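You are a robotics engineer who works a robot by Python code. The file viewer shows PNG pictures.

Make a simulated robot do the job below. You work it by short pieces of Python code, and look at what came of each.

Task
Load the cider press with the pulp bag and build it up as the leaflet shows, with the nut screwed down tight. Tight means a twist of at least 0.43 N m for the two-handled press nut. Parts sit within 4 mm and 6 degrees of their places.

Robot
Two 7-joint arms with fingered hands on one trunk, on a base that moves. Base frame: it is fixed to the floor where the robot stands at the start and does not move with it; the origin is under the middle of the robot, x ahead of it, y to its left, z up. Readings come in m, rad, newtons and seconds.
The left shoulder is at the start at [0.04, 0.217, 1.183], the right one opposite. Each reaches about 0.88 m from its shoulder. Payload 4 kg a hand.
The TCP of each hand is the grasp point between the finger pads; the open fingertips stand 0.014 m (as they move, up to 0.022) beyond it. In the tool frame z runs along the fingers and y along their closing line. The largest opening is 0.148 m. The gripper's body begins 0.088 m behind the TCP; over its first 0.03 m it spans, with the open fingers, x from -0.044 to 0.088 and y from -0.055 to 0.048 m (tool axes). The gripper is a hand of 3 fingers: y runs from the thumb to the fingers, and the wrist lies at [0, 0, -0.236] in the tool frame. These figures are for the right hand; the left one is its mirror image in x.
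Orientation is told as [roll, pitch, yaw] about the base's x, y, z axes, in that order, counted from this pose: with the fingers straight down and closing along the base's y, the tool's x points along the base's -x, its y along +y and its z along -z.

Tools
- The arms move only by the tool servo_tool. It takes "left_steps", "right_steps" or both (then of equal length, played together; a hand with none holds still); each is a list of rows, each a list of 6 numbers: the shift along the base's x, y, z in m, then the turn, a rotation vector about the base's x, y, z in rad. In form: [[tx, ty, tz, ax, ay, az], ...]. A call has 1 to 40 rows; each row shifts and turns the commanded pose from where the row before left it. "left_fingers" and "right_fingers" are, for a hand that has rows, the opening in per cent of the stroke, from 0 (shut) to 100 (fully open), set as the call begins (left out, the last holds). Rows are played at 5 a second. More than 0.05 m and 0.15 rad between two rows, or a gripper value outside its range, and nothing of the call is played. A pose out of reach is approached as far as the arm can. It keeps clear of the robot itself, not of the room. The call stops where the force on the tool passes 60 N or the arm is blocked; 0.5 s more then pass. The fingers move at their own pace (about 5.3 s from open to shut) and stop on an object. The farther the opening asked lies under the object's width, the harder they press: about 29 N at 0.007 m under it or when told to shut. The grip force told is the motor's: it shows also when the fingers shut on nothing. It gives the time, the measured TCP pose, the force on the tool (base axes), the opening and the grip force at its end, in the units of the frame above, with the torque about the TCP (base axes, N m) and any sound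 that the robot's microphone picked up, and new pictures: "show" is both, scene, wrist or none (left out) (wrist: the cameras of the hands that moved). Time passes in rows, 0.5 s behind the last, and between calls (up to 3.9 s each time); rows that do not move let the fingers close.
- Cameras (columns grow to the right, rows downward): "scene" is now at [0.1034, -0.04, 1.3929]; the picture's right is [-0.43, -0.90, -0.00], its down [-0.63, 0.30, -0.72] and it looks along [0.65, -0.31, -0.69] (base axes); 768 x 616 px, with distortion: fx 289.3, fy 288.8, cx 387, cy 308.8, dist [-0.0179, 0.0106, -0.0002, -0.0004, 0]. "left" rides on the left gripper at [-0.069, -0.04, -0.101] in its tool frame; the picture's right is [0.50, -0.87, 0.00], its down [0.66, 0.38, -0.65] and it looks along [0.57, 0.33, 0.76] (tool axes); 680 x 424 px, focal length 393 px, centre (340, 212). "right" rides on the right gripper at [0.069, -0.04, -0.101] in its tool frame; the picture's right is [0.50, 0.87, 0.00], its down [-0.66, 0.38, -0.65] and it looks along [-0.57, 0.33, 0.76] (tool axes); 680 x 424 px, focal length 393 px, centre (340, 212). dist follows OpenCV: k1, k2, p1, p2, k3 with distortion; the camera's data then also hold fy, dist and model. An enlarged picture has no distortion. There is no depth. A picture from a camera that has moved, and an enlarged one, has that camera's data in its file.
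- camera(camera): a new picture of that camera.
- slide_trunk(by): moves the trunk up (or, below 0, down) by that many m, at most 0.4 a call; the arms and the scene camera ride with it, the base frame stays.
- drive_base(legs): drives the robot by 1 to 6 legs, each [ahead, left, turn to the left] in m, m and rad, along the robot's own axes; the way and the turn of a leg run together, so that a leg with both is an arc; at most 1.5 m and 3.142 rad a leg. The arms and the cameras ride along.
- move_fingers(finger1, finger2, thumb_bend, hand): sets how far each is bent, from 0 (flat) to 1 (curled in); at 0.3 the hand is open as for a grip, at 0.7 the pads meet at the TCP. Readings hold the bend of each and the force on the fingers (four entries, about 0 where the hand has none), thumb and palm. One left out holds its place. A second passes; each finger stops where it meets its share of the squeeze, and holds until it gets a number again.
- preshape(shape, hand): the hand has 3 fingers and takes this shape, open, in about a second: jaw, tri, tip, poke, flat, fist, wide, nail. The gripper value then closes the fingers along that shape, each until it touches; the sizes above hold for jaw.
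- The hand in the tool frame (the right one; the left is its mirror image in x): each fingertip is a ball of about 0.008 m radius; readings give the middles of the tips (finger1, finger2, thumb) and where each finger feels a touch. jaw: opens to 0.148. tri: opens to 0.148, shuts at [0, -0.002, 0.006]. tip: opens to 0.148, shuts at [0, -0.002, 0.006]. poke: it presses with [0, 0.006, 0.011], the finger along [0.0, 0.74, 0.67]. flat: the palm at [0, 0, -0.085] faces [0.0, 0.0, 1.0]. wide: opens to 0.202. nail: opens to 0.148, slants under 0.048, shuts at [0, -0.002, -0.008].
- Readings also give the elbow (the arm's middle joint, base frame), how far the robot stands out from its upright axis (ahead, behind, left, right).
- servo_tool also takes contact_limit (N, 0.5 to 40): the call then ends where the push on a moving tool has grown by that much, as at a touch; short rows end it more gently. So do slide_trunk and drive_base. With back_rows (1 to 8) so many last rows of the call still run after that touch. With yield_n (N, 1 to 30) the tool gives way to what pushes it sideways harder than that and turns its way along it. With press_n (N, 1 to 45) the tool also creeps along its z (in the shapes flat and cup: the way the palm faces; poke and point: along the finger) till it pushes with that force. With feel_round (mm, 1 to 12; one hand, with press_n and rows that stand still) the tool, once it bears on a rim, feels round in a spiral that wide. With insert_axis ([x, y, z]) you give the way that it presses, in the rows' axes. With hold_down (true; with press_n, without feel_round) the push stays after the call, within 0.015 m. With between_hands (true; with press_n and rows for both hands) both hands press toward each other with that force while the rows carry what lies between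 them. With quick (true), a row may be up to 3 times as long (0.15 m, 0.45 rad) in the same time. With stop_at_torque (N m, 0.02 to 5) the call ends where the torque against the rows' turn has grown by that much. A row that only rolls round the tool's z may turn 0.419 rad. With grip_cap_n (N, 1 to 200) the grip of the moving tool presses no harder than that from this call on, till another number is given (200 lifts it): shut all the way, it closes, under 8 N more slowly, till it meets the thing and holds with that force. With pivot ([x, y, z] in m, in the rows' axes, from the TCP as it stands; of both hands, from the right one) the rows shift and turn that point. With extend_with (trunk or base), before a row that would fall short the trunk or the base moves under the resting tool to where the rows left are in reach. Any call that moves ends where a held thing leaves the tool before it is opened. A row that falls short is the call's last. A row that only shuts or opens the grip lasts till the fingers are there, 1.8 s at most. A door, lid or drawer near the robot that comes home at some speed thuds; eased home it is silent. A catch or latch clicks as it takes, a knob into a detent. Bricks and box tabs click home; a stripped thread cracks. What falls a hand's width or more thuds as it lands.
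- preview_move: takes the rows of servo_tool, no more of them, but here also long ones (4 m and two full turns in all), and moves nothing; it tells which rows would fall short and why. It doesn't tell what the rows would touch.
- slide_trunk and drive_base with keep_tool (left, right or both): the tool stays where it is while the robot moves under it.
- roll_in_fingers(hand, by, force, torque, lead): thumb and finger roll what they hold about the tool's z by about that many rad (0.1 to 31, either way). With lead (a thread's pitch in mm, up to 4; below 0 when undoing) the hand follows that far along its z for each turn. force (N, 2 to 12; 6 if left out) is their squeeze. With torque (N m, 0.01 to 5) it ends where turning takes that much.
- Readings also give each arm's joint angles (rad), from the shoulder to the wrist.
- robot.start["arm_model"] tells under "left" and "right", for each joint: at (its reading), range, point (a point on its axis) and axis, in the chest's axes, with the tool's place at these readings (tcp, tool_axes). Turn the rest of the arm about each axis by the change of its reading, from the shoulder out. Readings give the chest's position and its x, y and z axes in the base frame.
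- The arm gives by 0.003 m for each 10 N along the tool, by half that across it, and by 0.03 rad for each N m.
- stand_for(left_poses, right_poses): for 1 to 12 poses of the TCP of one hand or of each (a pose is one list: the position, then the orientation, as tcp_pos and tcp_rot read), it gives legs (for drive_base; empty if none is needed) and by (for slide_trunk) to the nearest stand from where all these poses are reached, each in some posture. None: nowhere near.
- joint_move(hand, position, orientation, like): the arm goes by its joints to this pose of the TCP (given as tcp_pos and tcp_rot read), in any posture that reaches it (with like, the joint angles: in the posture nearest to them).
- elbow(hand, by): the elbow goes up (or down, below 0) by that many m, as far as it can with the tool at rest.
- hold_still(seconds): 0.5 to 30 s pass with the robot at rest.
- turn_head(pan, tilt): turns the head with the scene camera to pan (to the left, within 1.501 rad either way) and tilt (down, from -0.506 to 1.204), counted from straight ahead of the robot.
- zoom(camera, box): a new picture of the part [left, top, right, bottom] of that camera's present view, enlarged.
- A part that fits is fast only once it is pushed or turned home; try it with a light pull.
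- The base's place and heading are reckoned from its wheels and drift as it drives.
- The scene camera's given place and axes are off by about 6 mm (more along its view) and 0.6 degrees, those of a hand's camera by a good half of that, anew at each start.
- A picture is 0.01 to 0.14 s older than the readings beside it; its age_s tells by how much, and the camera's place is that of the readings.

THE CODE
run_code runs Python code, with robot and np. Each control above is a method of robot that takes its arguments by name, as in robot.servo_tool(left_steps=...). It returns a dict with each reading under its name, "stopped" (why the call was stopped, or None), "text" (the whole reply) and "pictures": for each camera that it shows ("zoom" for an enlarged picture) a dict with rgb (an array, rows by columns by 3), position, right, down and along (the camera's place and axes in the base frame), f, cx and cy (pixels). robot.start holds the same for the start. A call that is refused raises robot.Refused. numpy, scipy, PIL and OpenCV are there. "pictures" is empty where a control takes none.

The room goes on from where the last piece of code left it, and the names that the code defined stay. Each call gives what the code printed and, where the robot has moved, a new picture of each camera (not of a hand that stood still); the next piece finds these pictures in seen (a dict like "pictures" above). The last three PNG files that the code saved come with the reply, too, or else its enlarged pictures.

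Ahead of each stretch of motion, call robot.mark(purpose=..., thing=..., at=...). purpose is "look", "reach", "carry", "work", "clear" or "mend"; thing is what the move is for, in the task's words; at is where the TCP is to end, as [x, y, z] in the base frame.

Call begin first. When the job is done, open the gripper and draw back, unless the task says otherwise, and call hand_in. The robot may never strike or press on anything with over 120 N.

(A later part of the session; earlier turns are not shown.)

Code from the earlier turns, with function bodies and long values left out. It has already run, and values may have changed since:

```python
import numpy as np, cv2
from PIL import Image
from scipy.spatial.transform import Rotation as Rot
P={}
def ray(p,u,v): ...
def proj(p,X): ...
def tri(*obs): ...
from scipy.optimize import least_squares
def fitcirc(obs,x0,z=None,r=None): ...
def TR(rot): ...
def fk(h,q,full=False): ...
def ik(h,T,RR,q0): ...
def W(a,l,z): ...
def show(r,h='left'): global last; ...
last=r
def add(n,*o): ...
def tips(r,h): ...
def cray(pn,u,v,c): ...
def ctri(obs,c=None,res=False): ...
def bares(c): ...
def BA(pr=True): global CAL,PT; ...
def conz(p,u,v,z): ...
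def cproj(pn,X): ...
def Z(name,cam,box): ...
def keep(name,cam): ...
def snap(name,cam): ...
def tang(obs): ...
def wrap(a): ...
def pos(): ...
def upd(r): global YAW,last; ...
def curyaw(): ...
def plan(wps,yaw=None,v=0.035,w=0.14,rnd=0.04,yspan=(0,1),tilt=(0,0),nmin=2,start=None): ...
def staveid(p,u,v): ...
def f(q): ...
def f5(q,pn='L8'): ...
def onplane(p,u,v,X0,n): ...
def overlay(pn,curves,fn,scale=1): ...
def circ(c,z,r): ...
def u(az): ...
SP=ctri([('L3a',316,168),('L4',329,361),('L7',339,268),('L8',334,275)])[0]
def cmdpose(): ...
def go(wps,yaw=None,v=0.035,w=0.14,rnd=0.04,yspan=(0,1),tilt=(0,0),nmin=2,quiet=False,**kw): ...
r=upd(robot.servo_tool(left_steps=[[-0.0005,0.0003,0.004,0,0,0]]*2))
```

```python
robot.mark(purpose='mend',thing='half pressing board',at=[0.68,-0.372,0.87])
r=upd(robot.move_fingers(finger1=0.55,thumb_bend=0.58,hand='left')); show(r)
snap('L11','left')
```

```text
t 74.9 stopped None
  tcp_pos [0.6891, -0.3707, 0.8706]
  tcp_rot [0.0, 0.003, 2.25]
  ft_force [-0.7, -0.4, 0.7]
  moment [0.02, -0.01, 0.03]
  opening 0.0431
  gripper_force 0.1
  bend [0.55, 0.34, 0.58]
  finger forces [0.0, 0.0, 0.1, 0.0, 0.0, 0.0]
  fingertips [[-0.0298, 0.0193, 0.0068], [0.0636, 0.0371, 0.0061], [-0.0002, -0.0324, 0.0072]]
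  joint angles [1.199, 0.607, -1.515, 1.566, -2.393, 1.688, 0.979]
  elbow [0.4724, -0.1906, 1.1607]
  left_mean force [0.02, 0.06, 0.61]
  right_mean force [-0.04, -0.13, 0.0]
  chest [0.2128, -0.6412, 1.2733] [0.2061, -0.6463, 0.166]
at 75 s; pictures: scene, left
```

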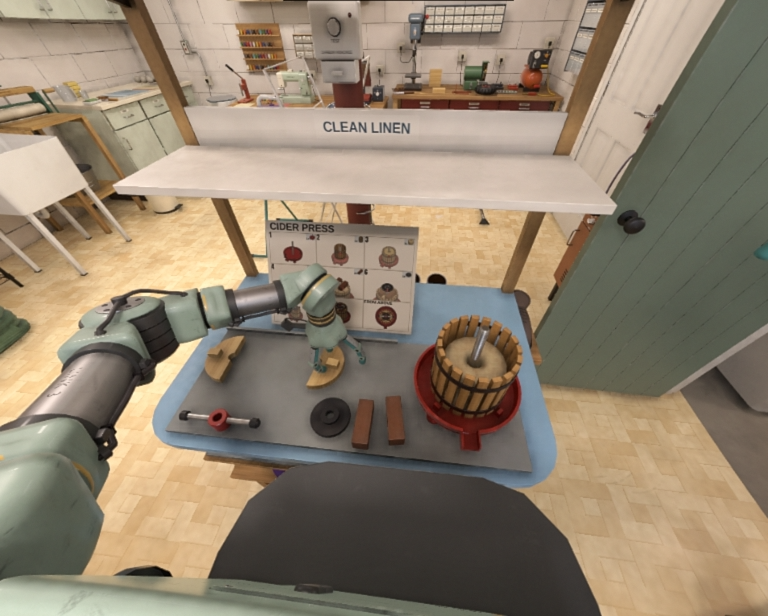

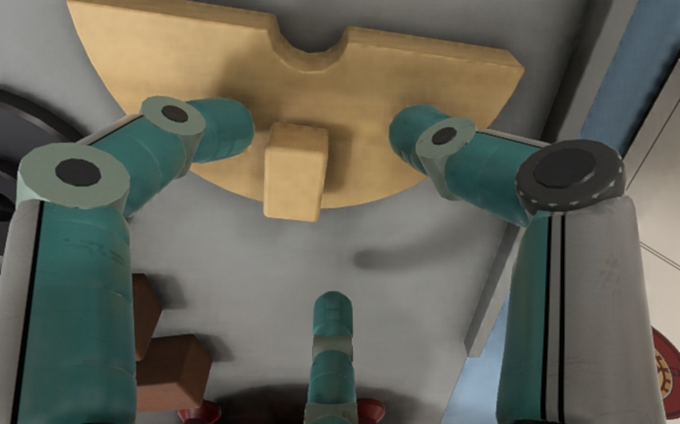

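```python
Z('L11a','left',[60,0,540,240])
# board model: X outward (radial), Y tangential (left of outward), Z up from the board's top
BM={'tipL':(0.0007,-0.0685,0),'tipR':(0.0007,0.0685,0),'nL':(0.0007,-0.0122,0),'nR':(0.0007,0.0122,0),'tipRb':(0.0007,0.0685,-0.017),'tipLb':(0.0007,-0.0685,-0.017),
'kiL':(0.030,-0.0095,0.0175),'kiR':(0.030,0.0095,0.0175),'koL':(0.060,-0.0095,0.0175),'koR':(0.060,0.0095,0.0175),'kbL':(0.030,-0.0095,0),'kbR':(0.030,0.0095,0),'nLb':(0.0007,-0.0122,-0.017),'nRb':(0.0007,0.0122,-0.017)}
def fitpose(obs,model,x0,tilt=False):
    def f(q):
        Rm=Rot.from_euler('xyz',[q[4] if tilt else 0,q[5] if tilt else 0,q[3]]).as_matrix(); e=[]
        for pn,d in obs:
            for k,uv in d.items(): e+=list(cproj(pn,q[:3]+Rm@np.array(model[k]))[0]-uv)
        return e
    so=least_squares(f,list(x0)+([0,0] if tilt else []),x_scale=.01); q=so.x
    print('pose',q[:3].round(4),'deg',np.degrees(q[3:]).round(1),'rms px',np.std(so.fun).round(2)); return q
q=fitpose([('L11',{'tipR':(525,69),'nL':(267,30),'nR':(348,43),'tipRb':(509,51),'koL':(263,217),'koR':(319,222),'kbL':(273,120),'kbR':(328,128),'nLb':(275,14),'nRb':(349,26)})],BM,[.68,-.32,.847,-1.5])
```

```text
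pose [ 0.6767 -0.3302  0.8448] deg [-89.2] rms px 0.94
at 75 s; pictures: 137_zoom.png
```

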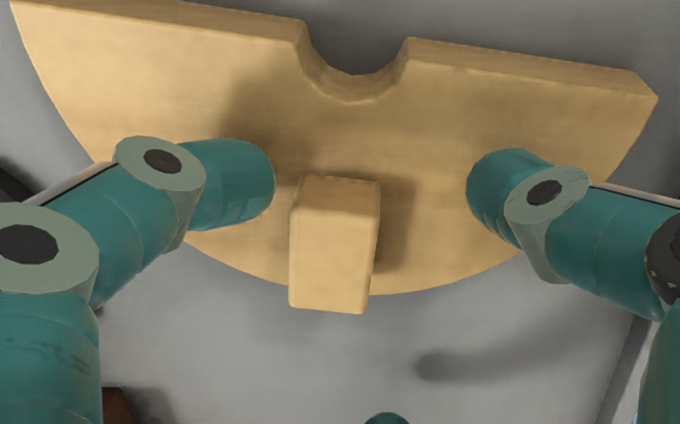

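```python
robot.mark(purpose='reach',thing='half pressing board',at=[0.677,-0.3795,0.8705])
r=go([[0.6770,-0.3792,0.8705]],yaw=np.radians(120.8),v=0.008,w=0.08,grip_cap_n=30)
r=upd(robot.move_fingers(finger1=0.655,thumb_bend=0.655,hand='left')); show(r)
Z('L10a','left',[200,80,440,230])
```

```text
t 75.8 stopped None
  tcp_pos [0.6774, -0.3796, 0.8687]
  tcp_rot [0.0, 0.0, 2.107]
  ft_force [-0.1, 0.3, 0.8]
  moment [0.02, -0.03, 0.02]
  opening 0.0436
  gripper_force 0.1
  bend [0.55, 0.34, 0.58]
  finger forces [0.1, 0.1, 0.0, 0.0, 0.0, 0.0]
  fingertips [[-0.0311, 0.0178, 0.0054], [0.0636, 0.0371, 0.0061], [-0.0002, -0.0324, 0.0072]]
  joint angles [1.208, 0.613, -1.546, 1.616, -2.389, 1.677, 0.892]
  elbow [0.4736, -0.1902, 1.1635]
  left joints allow a turn about the tool's z of [4.189, -2.443]
  chest [0.2126, -0.6412, 1.2733] [0.2061, -0.6463, 0.166]
t 77.2 stopped None
  tcp_pos [0.6776, -0.3796, 0.8686]
  tcp_rot [0.0, 0.002, 2.105]
  ft_force [0.3, 1.0, 1.3]
  moment [-0.01, -0.02, -0.01]
  opening 0.016
  gripper_force 6.1
  bend [0.66, 0.34, 0.65]
  finger forces [6.4, 0.1, 0.0, 0.1, 6.5, 0.0]
  fingertips [[-0.0124, 0.0099, 0.0063], [0.0636, 0.0371, 0.0061], [0.0003, -0.0192, 0.0065]]
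  joint angles [1.208, 0.613, -1.546, 1.616, -2.389, 1.677, 0.892]
  elbow [0.4736, -0.1902, 1.1635]
  left_mean force [0.11, 0.03, 0.07]
  left_touch [[-0.0105, 0.0046, 0.0057], None, [-0.0018, -0.0131, 0.0071]]
  right_mean force [0.07, 0.12, -0.11]
  chest [0.2128, -0.6412, 1.2733] [0.2061, -0.6463, 0.166]
at 77 s; pictures: scene, left, 141_zoom.png
```

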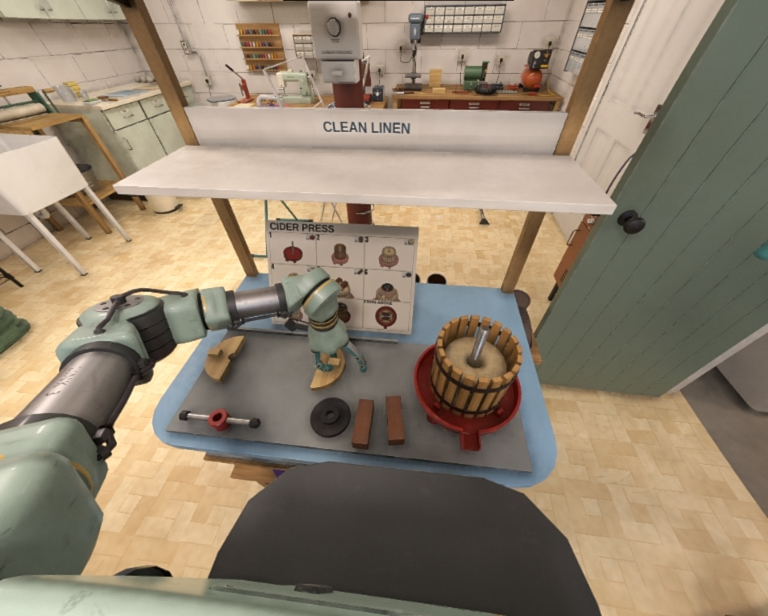

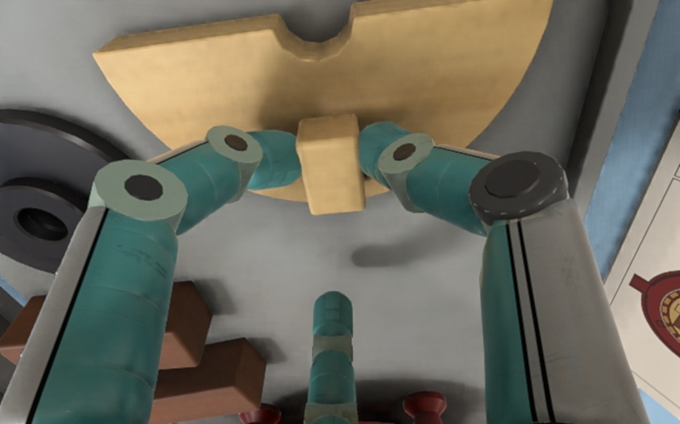

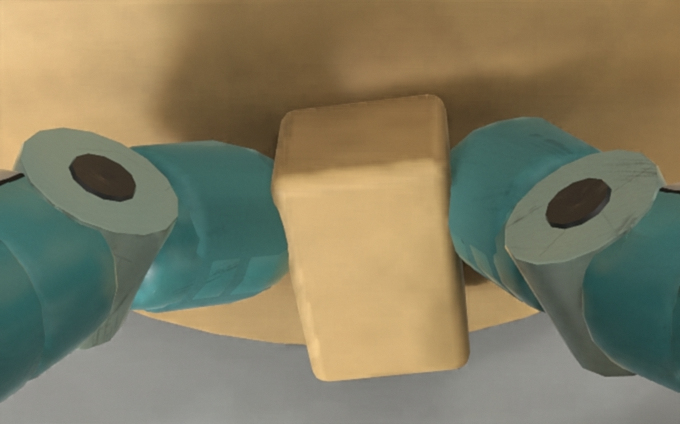

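```python
snap('L12','left'); ST12=last
robot.mark(purpose='carry',thing='half pressing board',at=[0.743,-0.69,1.012])
r=go([pos()+[-0.003,0,0.045]],yaw=np.radians(120.8),v=0.012)
snap('L13','left');Z('S11','scene',[280,300,385,400])
```

```text
t 79.0 stopped None
  tcp_pos [0.6757, -0.3806, 0.9127]
  tcp_rot [0.0, 0.002, 2.105]
  ft_force [-0.8, -0.6, -1.5]
  moment [-0.03, 0.01, -0.02]
  opening 0.0159
  gripper_force 7.4
  bend [0.67, 0.34, 0.63]
  finger forces [7.0, 0.0, 0.0, 0.0, 7.0, 0.0]
  fingertips [[-0.0108, 0.0084, 0.0053], [0.0636, 0.0371, 0.0061], [0.0001, -0.0193, 0.0057]]
  joint angles [1.288, 0.637, -1.539, 1.691, -2.358, 1.756, 0.894]
  elbow [0.475, -0.1814, 1.1901]
  left_touch [[-0.0096, 0.0043, 0.0048], None, [-0.0028, -0.0141, 0.0052]]
  left joints allow a turn about the tool's z of [4.189, -2.443]
  chest [0.2128, -0.6411, 1.2733] [0.2061, -0.6463, 0.166]
at 79 s; pictures: scene, left, 147_zoom.png
```

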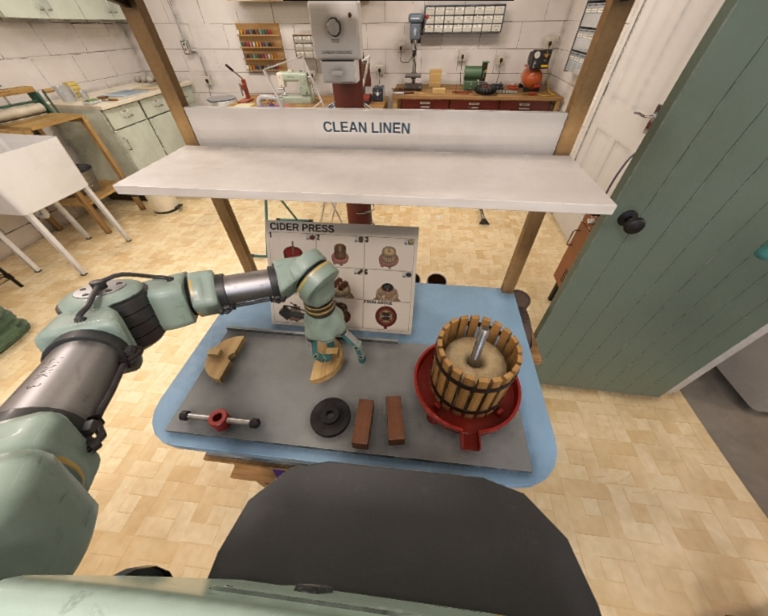

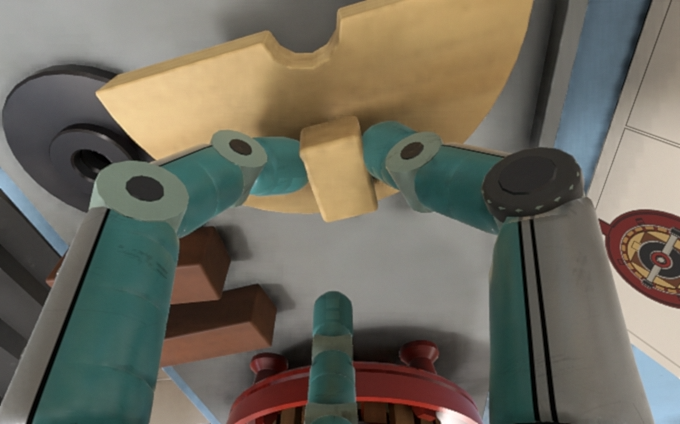

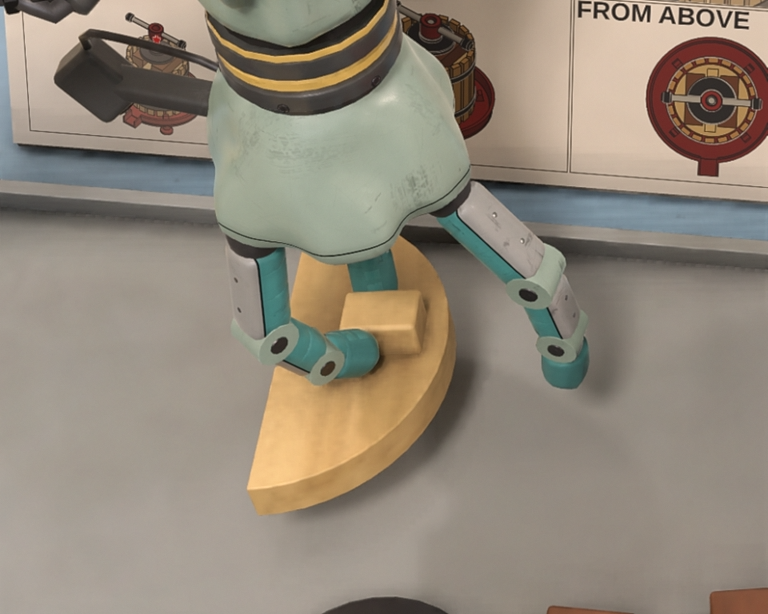

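```python
q=fitpose([('L13',{'tipL':(95,93),'nL':(262,43),'nR':(341,21),'koL':(326,223),'koR':(379,208),'kbL':(303,127),'kbR':(356,114),'nLb':(269,30),'nRb':(338,9)}),('S11',{'tipL':(247,489),'tipLb':(258,515),'kiR':(346,292),'koR':(420,290),'koL':(415,327),'kiL':(339,328)})],BM,[.68,-.32,.89,-1.3],tilt=True)
r=upd(robot.hold_still(seconds=1.0)); show(r); snap('L14','left')
print(np.abs(P['L14']['rgb'][:120].astype(int)-P['L13']['rgb'][:120]).mean())
```

```text
pose [ 0.6664 -0.3376  0.8881] deg [-74.7  -4.2  -4.8] rms px 2.19
t 80.0 stopped None
  tcp_pos [0.6755, -0.3805, 0.9127]
  tcp_rot [0.0, 0.002, 2.107]
  ft_force [0.1, -1.0, -1.4]
  moment [-0.01, 0.0, -0.01]
  opening 0.0159
  gripper_force 7.4
  bend [0.67, 0.34, 0.63]
  finger forces [7.0, 0.0, 0.0, 0.0, 7.0, 0.1]
  fingertips [[-0.0108, 0.0084, 0.0053], [0.0636, 0.0371, 0.0061], [0.0001, -0.0193, 0.0057]]
  joint angles [1.288, 0.637, -1.539, 1.691, -2.358, 1.758, 0.894]
  elbow [0.475, -0.1814, 1.1901]
  left_mean force [0.07, 0.05, -0.8]
  left_touch [[-0.0087, 0.0045, 0.0054], None, [-0.0025, -0.0142, 0.0054]]
  right_mean force [0.02, 0.06, 0.07]
  chest [0.2128, -0.6411, 1.2733] [0.2061, -0.6463, 0.166]
6.523619281045752
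at 80 s; pictures: scene
```

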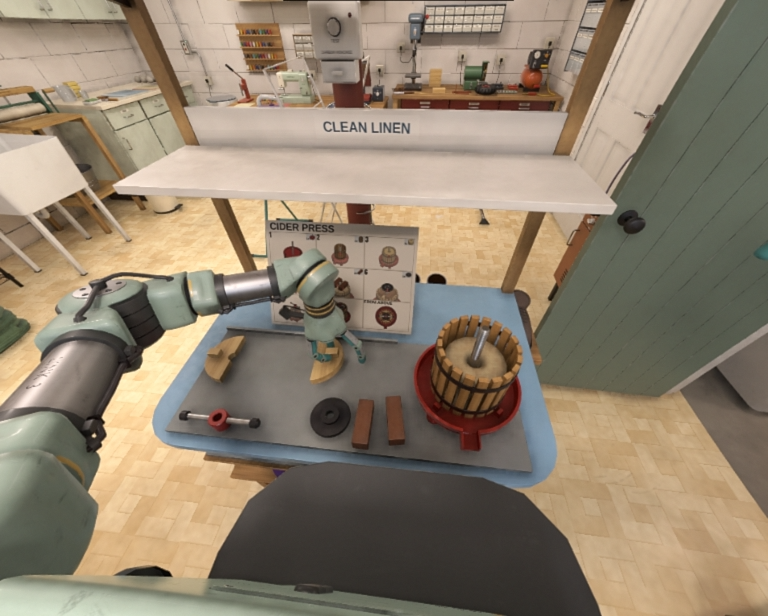

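```python
Image.fromarray(P['L14']['rgb']).save('l14.png')
g=lambda n:cv2.cvtColor(P[n]['rgb'],cv2.COLOR_RGB2GRAY)
pts=np.array([(95,93),(262,43),(341,21),(326,223),(379,208),(303,127),(356,114)],np.float32).reshape(-1,1,2)
p1,_,_=cv2.calcOpticalFlowPyrLK(g('L13'),g('L14'),pts,None,winSize=(15,15)); print((p1-pts).reshape(-1,2).round(1))
q=fitpose([('L13',{'tipL':(95,93),'nL':(262,43),'nR':(341,21),'koL':(326,223),'koR':(379,208),'kbL':(303,127),'kbR':(356,114),'nLb':(269,30),'nRb':(338,9)})],BM,[.68,-.32,.89,-1.3],tilt=True)
```

```text
[[ 0.3  0.2]
 [-0.4  0.5]
 [ 0.3  0.3]
 [-0.3 -1. ]
 [ 0.   1.6]
 [ 0.2  0.1]
 [-0.8 -0.7]]
pose [ 0.6671 -0.3381  0.8893] deg [-74.8  -4.5  -1.7] rms px 0.91
at 80 s; pictures: l14.png
```

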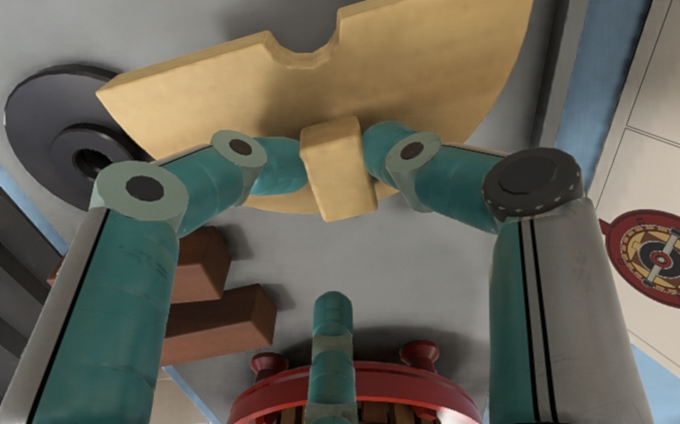

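```python
def toolfor(q,tpos,taz):
    Rb=Rot.from_euler('xyz',[q[4],q[5],q[3]]).as_matrix() if len(q)>4 else Rot.from_euler('z',q[3]).as_matrix()
    Rt=Rot.from_euler('xyz',last['left_tcp_rot']).as_matrix()
    D=Rot.from_euler('z',np.radians(taz)).as_matrix()@Rb.T
    e=Rot.from_matrix(D@Rt).as_euler('xyz'); y0=curyaw()
    return np.array(tpos)+D@(pos()-q[:3]), e[:2], y0+wrap(e[2]-y0)
AZ=9.1
q[5]=np.radians(-2.5)
Tt,tl_,yw=toolfor(q,np.r_[SP[:2],1.05]+0.007*u(AZ),AZ); print(Tt,np.degrees(tl_),np.degrees(yw))
wps=[[0.668,-0.39,1.03],[0.69,-0.54,1.15],[Tt[0],Tt[1],1.14],Tt]
rows=plan(wps,yw,0.03,0.12,[0.07,0.06,0.03],(0.05,0.85),tl_,start=cmdpose()); pv=robot.preview_move(left_steps=rows); print(len(rows),pv['text'])
assert 'every row is in reach' in pv
r=upd(robot.servo_tool(left_steps=rows)); show(r)
snap('L15','left');Z('S12','scene',[420,260,560,400]); Z('R5','right',[420,130,590,300])
```

```text
[ 0.74563008 -0.69544527  1.07119911] [-4.99501568 -1.08766792] 204.74785885688897
20 every row is in reach
left fingertips at the last pose, as now bent (base frame): [[0.739, -0.708, 1.066], [0.818, -0.701, 1.061], [0.736, -0.677, 1.067]]
t 84.6 stopped None
  tcp_pos [0.7467, -0.6972, 1.0705]
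  tcp_rot [-0.092, -0.019, -2.707]
  ft_force [-0.3, -0.2, -1.6]
  moment [0.01, -0.03, -0.01]
  opening 0.0159
  gripper_force 6.9
  bend [0.67, 0.34, 0.63]
  finger forces [7.0, 0.1, 0.1, 0.1, 7.0, 0.1]
  fingertips [[-0.0102, 0.0097, 0.0051], [0.0636, 0.0371, 0.0061], [0.0001, -0.0193, 0.0057]]
  joint angles [1.585, -0.311, -1.431, 0.806, -2.436, 2.206, 2.175]
  elbow [0.5675, -0.5079, 1.2813]
  left_touch [[-0.0088, 0.0046, 0.0053], None, [-0.0016, -0.0138, 0.005]]
  left joints allow a turn about the tool's z of [5.236, -1.047]
  chest [0.2137, -0.6451, 1.2717] [0.2061, -0.6463, 0.166]
at 85 s; pictures: scene, left, 156_zoom.png, 157_zoom.png
```

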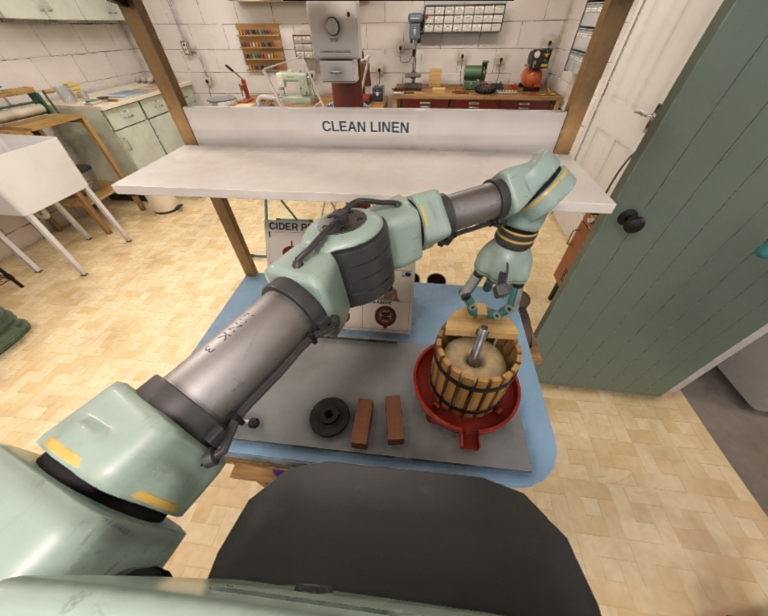

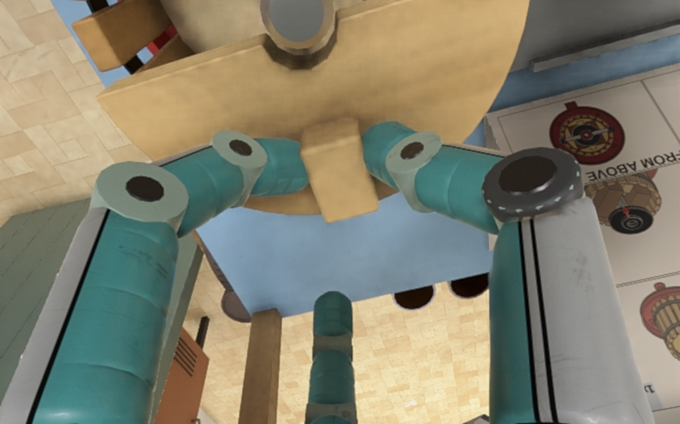

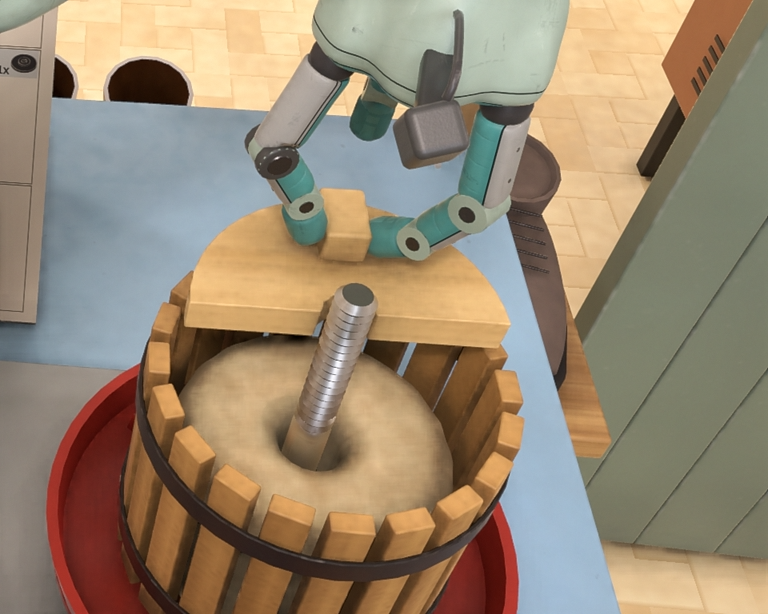

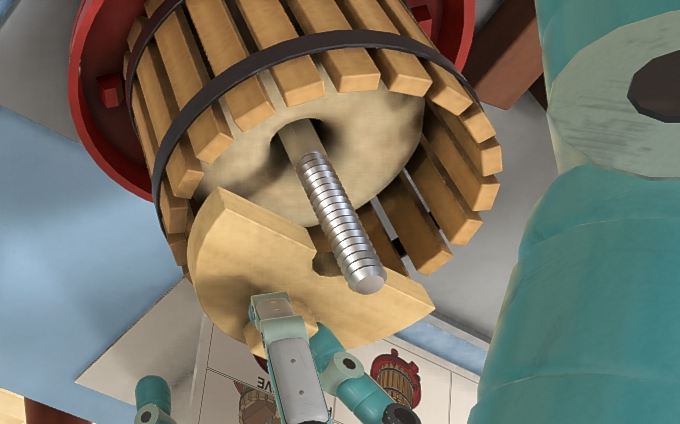

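```python
q1=fitpose([('S12',{'tipR':(189,303),'tipRb':(184,326),'tipL':(510,324),'tipLb':(498,348)}),('R5',{'tipL':(225,207),'tipLb':(217,186),'tipR':(436,308),'tipRb':(423,286),'nL':(317,252),'nLb':(307,229)})],BM,[.7,-.7,1.05,.16],tilt=True)
sp1=ctri([('S12',357,294),('R5',370,284)]); print(sp1,(q1[:3]-sp1[0]).round(4))
q2=fitpose([('L15',{'tipL':(96,97),'nL':(263,46),'nR':(340,22),'koL':(326,223),'koR':(379,208),'kbL':(303,129),'kbR':(357,116)})],BM,[.7,-.7,1.05,.16],tilt=True)
sp2=fitcirc([('L15',[(268,10),(273,28),(285,38),(299,41),(314,35),(323,20),(323,5)])],[.7,-.7,1.07,.0065],z=1.072)[0]; print(sp2,(q2[:3]-sp2[:3]).round(4))
print(fitcirc([('S12',[(189,303),(196,262),(230,224),(275,206),(470,259),(499,293),(510,324)]),('R5',[(225,207),(203,245),(195,280),(205,315),(240,343),(390,340),(436,308)])],[.7,-.7,1.05,.0685]))
```

```text
pose [ 0.7041 -0.7012  1.0492] deg [10.5  1.  -1.4] rms px 0.79
(array([ 0.6954, -0.6997,  1.0722]), [0.2, 0.2]) [ 0.0087 -0.0015 -0.023 ]
pose [ 0.7021 -0.6993  1.0484] deg [9.8 0.7 2.5] rms px 1.26
[ 0.6925 -0.6988  1.072   0.0066] [ 0.0096 -0.0005 -0.0236]
(array([ 0.7037, -0.7008,  1.0502,  0.0694]), 0.0013)
at 85 s; pictures: none, as the robot has not moved
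```

```python
p0=pos(); tg_=p0+[-0.0082,0.0004,0]
tl_=np.array([-0.092,-0.019]); yw=curyaw()-np.radians(1.0)
r=go([tg_+[0,0,-0.005],tg_+[0,0,-0.068]],yaw=yw,tilt=tl_,yspan=(0,0.2),rnd=0.004,v=0.006,contact_limit=3)
snap('L16','left');Z('S12','scene',[420,260,560,400]); Z('R5','right',[420,130,590,300])
```

```text
t 88.2 stopped stopped in row 14 (left hand): the force on the tool changed by as much as was asked; the commanded pose now lies on the row's line, as far along as the tool got
  tcp_pos [0.7406, -0.6957, 1.0132]
  tcp_rot [-0.094, -0.019, -2.72]
  ft_force [2.2, 1.6, 4.4]
  moment [-0.11, 0.01, 0.1]
  opening 0.0192
  gripper_force 6.9
  bend [0.61, 0.34, 0.67]
  finger forces [9.1, 0.0, 0.1, 0.0, 3.9, 0.0]
  fingertips [[-0.0207, 0.01, 0.0079], [0.0636, 0.0371, 0.0061], [0.0001, -0.0172, 0.0086]]
  joint angles [1.47, -0.29, -1.45, 0.867, -2.468, 2.119, 2.244]
  elbow [0.5707, -0.492, 1.2431]
  left_touch [[-0.0186, 0.0106, 0.014], None, [-0.0024, -0.0111, 0.007]]
  left joints allow a turn about the tool's z of [5.411, -0.873]
  stopped in row 14 (left hand) the force on the tool changed by as much as was asked; the commanded pose now lies on the row's line, as far along as the tool got
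  chest [0.2132, -0.6446, 1.2724] [0.2061, -0.6463, 0.166]
at 88 s; pictures: scene, left, 162_zoom.png, 163_zoom.png
```

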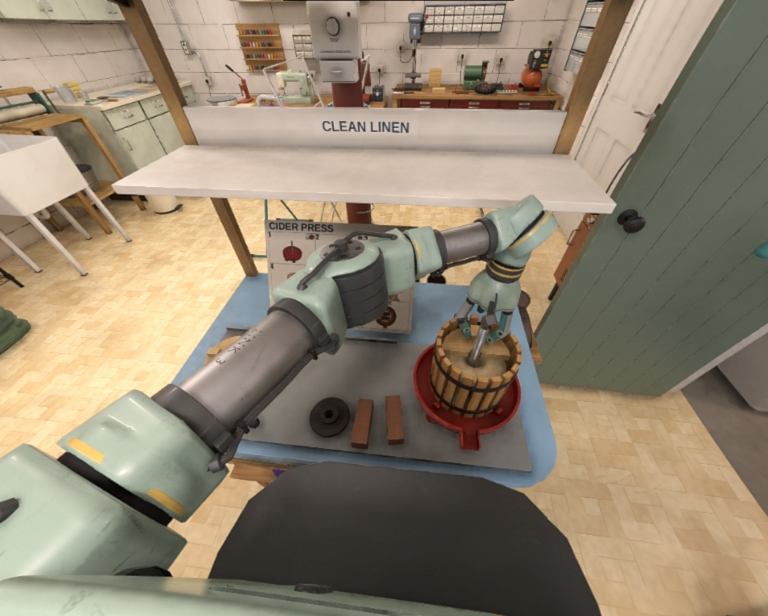

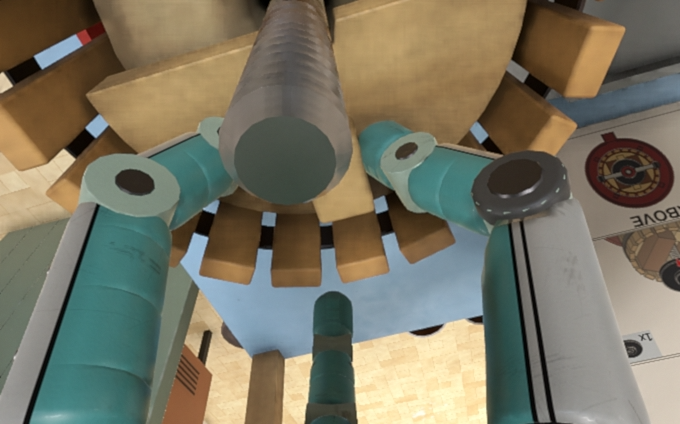

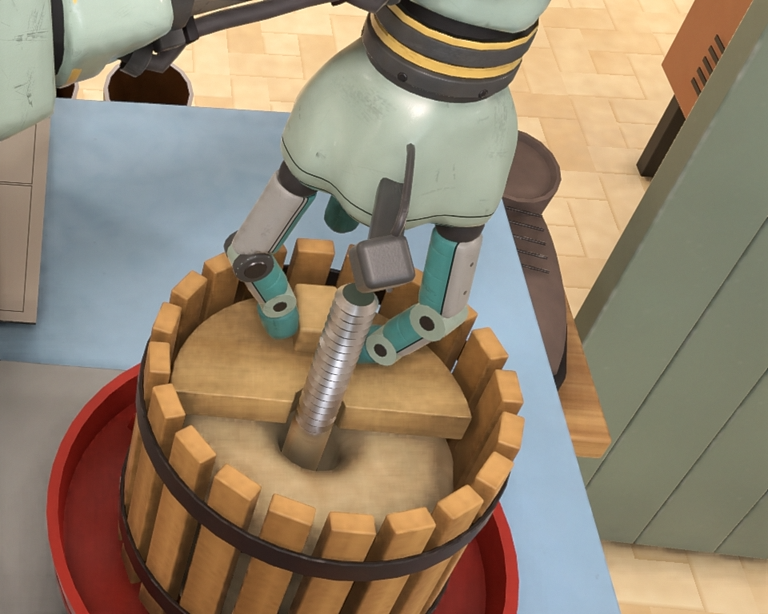

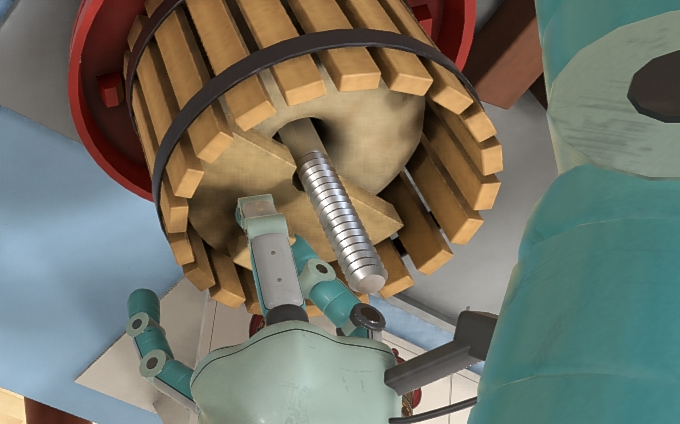

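```python
Z('S13','scene',[440,320,520,385]); Z('R6','right',[465,150,560,225])
q1=fitpose([('S12',{'tipL':(471,418),'tipLb':(462,439),'nL':(345,407),'nLb':(339,427),'nR':(292,402),'nRb':(286,423)}),('R5',{'tipR':(404,227),'tipRb':(393,206),'nL':(297,167),'nLb':(288,147)})],BM,[.7,-.7,1.0,.16],tilt=True)
sp1=ctri([('S12',359,295),('R5',372,284)]); print(sp1,(q1[:3]-sp1[0]).round(4))
```

```text
pose [ 0.6976 -0.7004  0.9906] deg [8.1 0.1 0.6] rms px 0.76
(array([ 0.696 , -0.6998,  1.0722]), [0.3, 0.3]) [ 0.0016 -0.0006 -0.0816]
at 88 s; pictures: 165_zoom.png, 166_zoom.png
```

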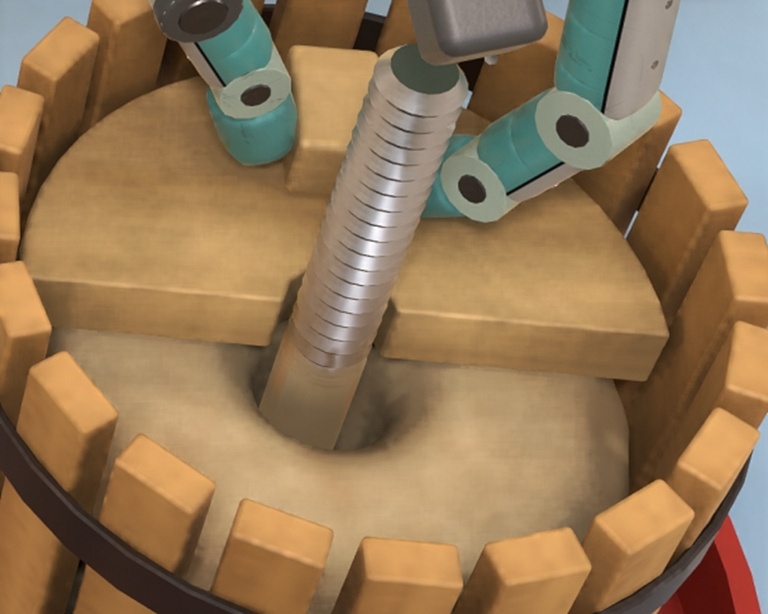

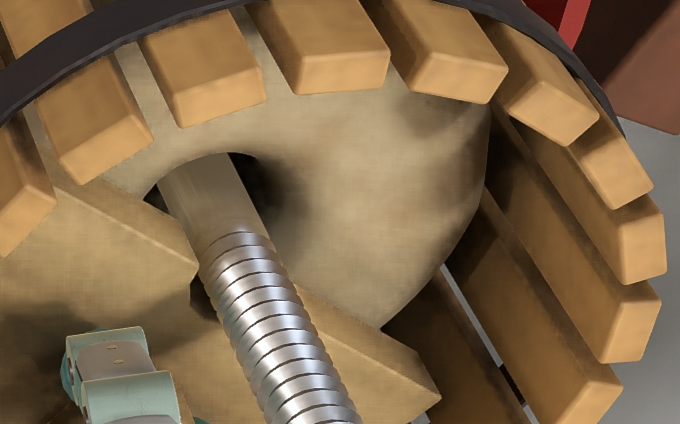

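```python
robot.mark(purpose='clear',thing='half pressing board',at=[0.74,-0.695,1.11])
r=upd(robot.move_fingers(finger1=0.58,thumb_bend=0.58,hand='left')); show(r)
H1c=np.array([0.6318,-0.1038,0]); H1az=99.6
tgt=H1c+0.049*u(H1az)
wps=[[0.738,-0.695,1.12],[0.62,-0.40,1.10],tgt+[0,0,0.99],tgt+[0,0,0.905]]
rows=plan(wps,np.radians(-50.4),0.04,0.148,[0.03,0.1,0.05],(0.1,0.97),(0,0),start=cmdpose()); print(len(rows))
rr=np.array(rows); rr=np.vstack([rr,np.zeros((len(rr)%2,6))]); 
rr2=[list(a[:3]+b_[:3])+list((Rot.from_rotvec(b_[3:])*Rot.from_rotvec(a[3:])).as_rotvec()) for a,b_ in zip(rr[::2],rr[1::2])]
pv=robot.preview_move(left_steps=rr2); print(pv['text'])
rows=plan(wps,np.radians(309.6),0.04,0.148,[0.03,0.1,0.05],(0.3,0.97),(0,0),start=cmdpose()); print(len(rows))
pv=robot.preview_move(left_steps=rows); print(pv['text'])
Z('S13','scene',[440,320,520,385])
```

```text
t 89.4 stopped None
  tcp_pos [0.7391, -0.6957, 1.0121]
  tcp_rot [-0.091, -0.022, -2.725]
  ft_force [-1.4, -1.0, 2.5]
  moment [-0.09, 0.04, -0.03]
  opening 0.0481
  gripper_force 1.1
  bend [0.58, 0.34, 0.57]
  finger forces [2.5, 0.0, 0.0, 0.0, 0.1, 0.0]
  fingertips [[-0.0192, 0.0255, 0.0072], [0.0636, 0.0371, 0.0061], [0.0004, -0.0343, 0.0074]]
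  joint angles [1.47, -0.29, -1.45, 0.867, -2.466, 2.117, 2.244]
  elbow [0.5707, -0.492, 1.2431]
  left_mean force [-0.2, 0.19, 2.32]
  left_touch [[-0.0171, 0.0274, 0.016], None, None]
  right_mean force [-0.06, -0.09, -0.08]
  chest [0.2134, -0.6446, 1.2727] [0.2061, -0.6463, 0.166]
37
every row is in reach
left fingertips at the last pose, as now bent (base frame): [[0.655, -0.055, 0.897], [0.611, 0.017, 0.898], [0.597, -0.078, 0.897]]
24
every row is in reach
left fingertips at the last pose, as now bent (base frame): [[0.655, -0.055, 0.897], [0.612, 0.017, 0.898], [0.597, -0.078, 0.897]]
at 89 s; pictures: scene, left, 172_zoom.png
```

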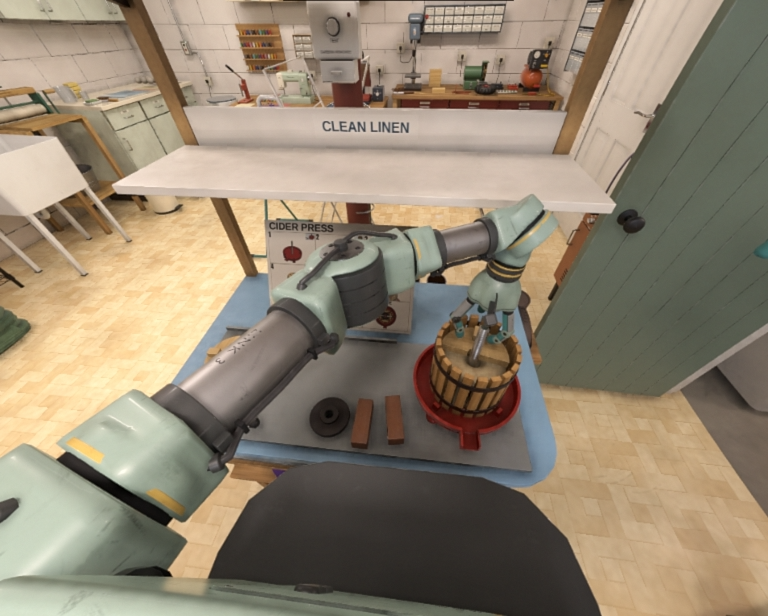

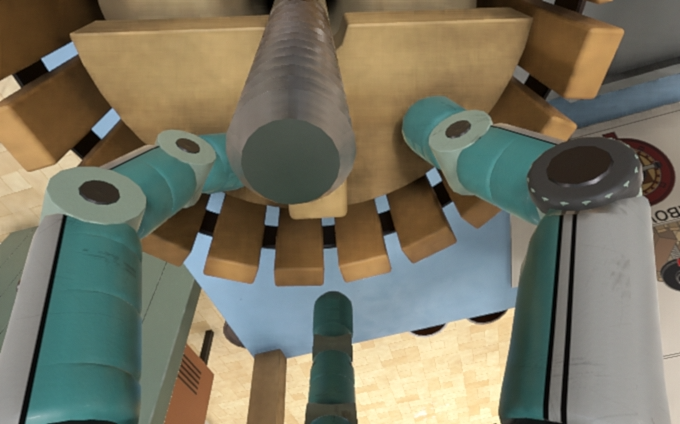

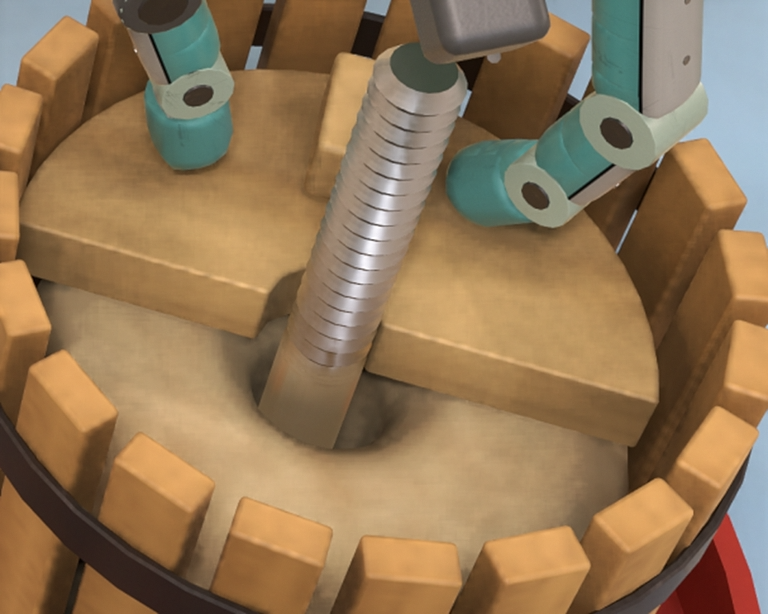

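```python
Z('R6','right',[465,150,560,260]); snap('L17','left')
q1=fitpose([('S13',{'tipL':(658,404),'tipLb':(636,448),'nL':(384,321),'nLb':(366,368),'nR':(268,293),'nRb':(252,339),'tipR':(20,223)})],BM,[.7,-.7,1.0,.16])
a_=conz('S13',658,404,.9906);b_=conz('S13',20,223,.9906); print((a_+b_)/2,np.degrees(np.arctan2(*(b_-a_)[1::-1]))-90,conz('S13',425,68,1.0722))
a_=conz('L17',69,33,.9906);b_=conz('L17',532,17,.9906); print((a_+b_)/2,np.linalg.norm(a_-b_),np.degrees(np.arctan2(*(b_-a_)[1::-1]))-90,conz('L17',291,163,1.0722))
print(cmdpose())
```

```text
pose [ 0.6956 -0.698   0.9898] deg [-5.4] rms px 2.31
[ 0.69537076 -0.69850795  0.9906    ] -5.385309333552215 [ 0.69556648 -0.70019043  1.0722    ]
[ 0.69266588 -0.69751683  0.9906    ] 0.13747687120528265 -5.038043376705929 [ 0.69287925 -0.69950765  1.0722    ]
[ 0.738955   -0.69628837  1.01305534]
at 89 s; pictures: scene, 174_zoom.png
```

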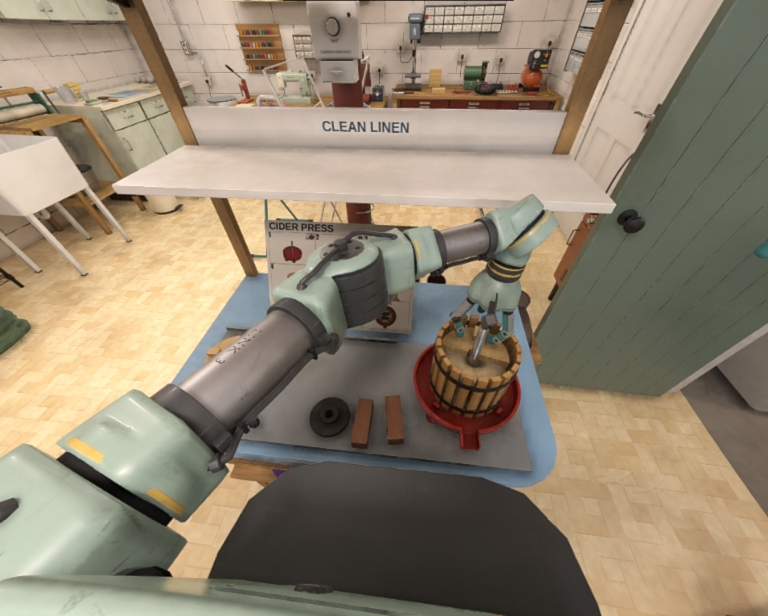

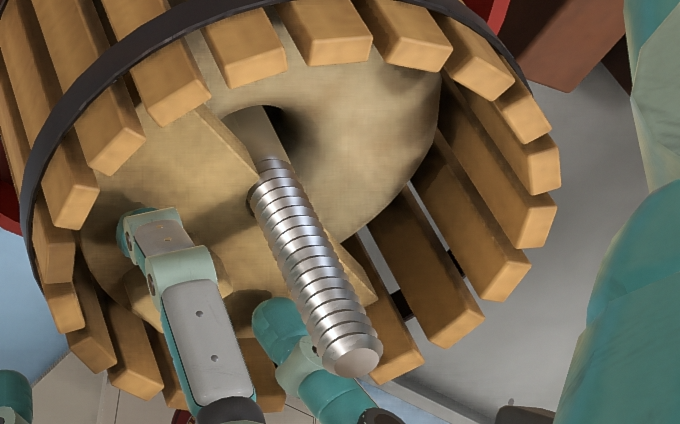

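```python
SP=np.array([0.694,-0.6992,1.0722])
robot.mark(purpose='mend',thing='half pressing board',at=[0.745,-0.69,1.015])
r=go([[0.7395,-0.6965,1.0165],[0.7456,-0.7021,1.0155]],yaw=np.radians(204.8),rnd=0.002,v=0.005,w=0.05)
r=upd(robot.move_fingers(finger1=0.643,thumb_bend=0.643,hand='left')); show(r)
snap('L17','left');Z('S13','scene',[440,320,520,385])
```

```text
t 91.2 stopped None
  tcp_pos [0.7459, -0.703, 1.0137]
  tcp_rot [-0.006, 0.0, -2.708]
  ft_force [-1.2, -0.2, 0.4]
  moment [0.0, 0.0, -0.01]
  opening 0.0447
  gripper_force 0.1
  bend [0.59, 0.34, 0.57]
  finger forces [0.0, 0.0, 0.0, 0.1, 0.0, 0.0]
  fingertips [[-0.018, 0.0243, 0.0073], [0.0636, 0.0371, 0.0061], [0.0003, -0.0332, 0.0058]]
  joint angles [1.457, -0.237, -1.426, 0.97, -2.436, 2.025, 2.358]
  elbow [0.5714, -0.4799, 1.2335]
  left joints allow a turn about the tool's z of [5.411, -0.873]
  chest [0.2139, -0.6443, 1.2722] [0.2061, -0.6463, 0.166]
t 92.6 stopped None
  tcp_pos [0.7462, -0.7026, 1.0142]
  tcp_rot [-0.004, 0.0, -2.708]
  ft_force [-0.3, -0.3, 0.2]
  moment [0.01, 0.02, 0.05]
  opening 0.0177
  gripper_force 2.0
  bend [0.64, 0.34, 0.64]
  finger forces [2.4, 0.1, 0.0, 0.0, 1.9, 0.1]
  fingertips [[-0.0171, 0.0099, 0.0065], [0.0636, 0.0371, 0.0061], [0.0003, -0.0176, 0.0057]]
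  joint angles [1.457, -0.237, -1.426, 0.972, -2.435, 2.026, 2.358]
  elbow [0.5745, -0.4797, 1.2356]
  left_mean force [-0.04, -0.04, -0.07]
  left_touch [[-0.014, 0.0041, 0.0057], None, [-0.0031, -0.0131, 0.0051]]
  right_mean force [-0.04, -0.09, 0.02]
  chest [0.2148, -0.6431, 1.2708] [0.2061, -0.6463, 0.166]
at 93 s; pictures: scene, left, 182_zoom.png
```

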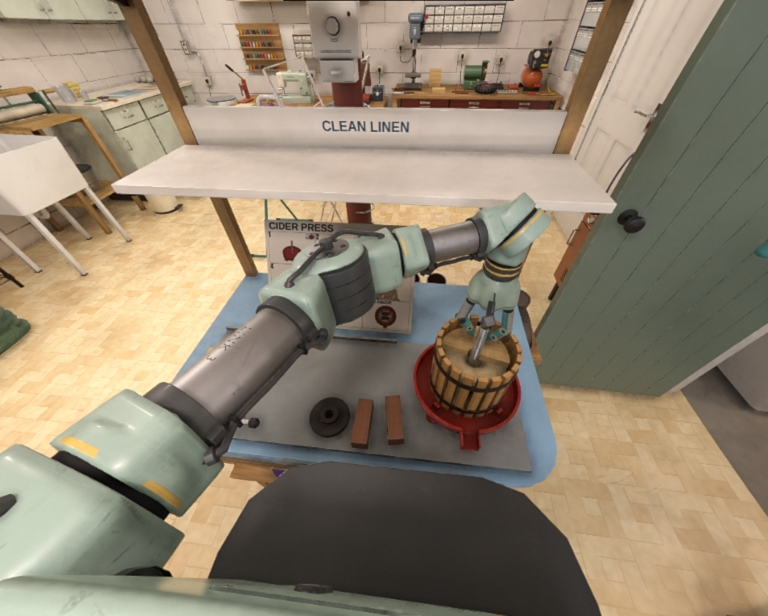

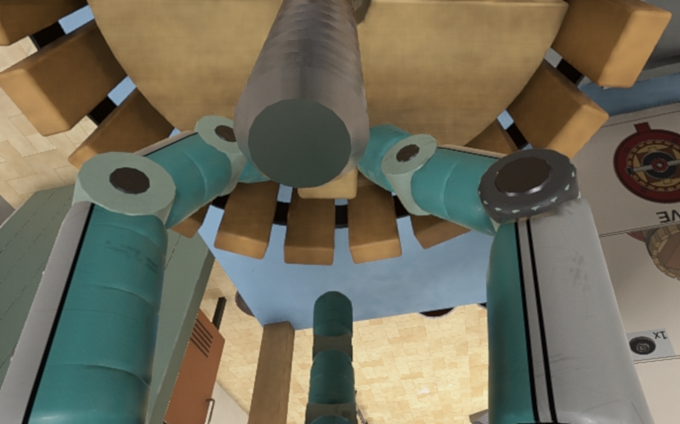

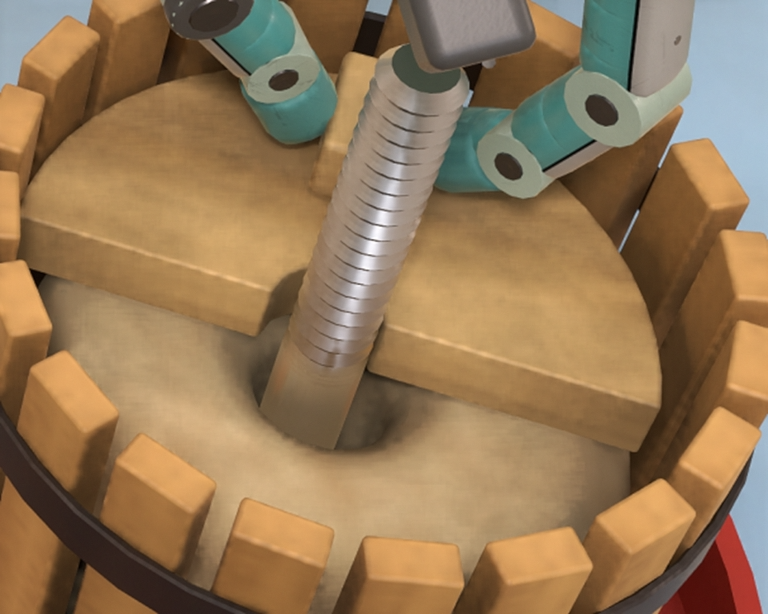

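```python
kn=SP[:2]+0.0435*u(AZ)[:2]
tg_=np.r_[kn+0.0095*u(AZ+4)[:2],1.0155]; print(tg_)
r=go([tg_],yaw=np.radians(210+AZ+4),v=0.004,w=0.08)
snap('L17','left');Z('S13','scene',[440,320,520,385])
```

```text
[ 0.74620527 -0.69016694  1.0155    ]
t 94.7 stopped None
  tcp_pos [0.7458, -0.6902, 1.0148]
  tcp_rot [0.003, 0.004, -2.388]
  ft_force [0.3, -0.3, 1.5]
  moment [0.02, 0.01, -0.01]
  opening 0.0177
  gripper_force 2.7
  bend [0.64, 0.34, 0.65]
  finger forces [3.2, 0.0, 0.1, 0.0, 2.3, 0.1]
  fingertips [[-0.0174, 0.0084, 0.0069], [0.0636, 0.0371, 0.0061], [0.0001, -0.0206, 0.0071]]
  joint angles [1.436, -0.202, -1.388, 1.021, -2.498, 2.061, 2.663]
  elbow [0.5768, -0.4653, 1.2335]
  left_touch [[-0.0136, 0.0031, 0.0071], None, [-0.0043, -0.0157, 0.0074]]
  left joints allow a turn about the tool's z of [5.76, -0.524]
  chest [0.2145, -0.6432, 1.2708] [0.2061, -0.6463, 0.166]
at 95 s; pictures: scene, left, 187_zoom.png
```

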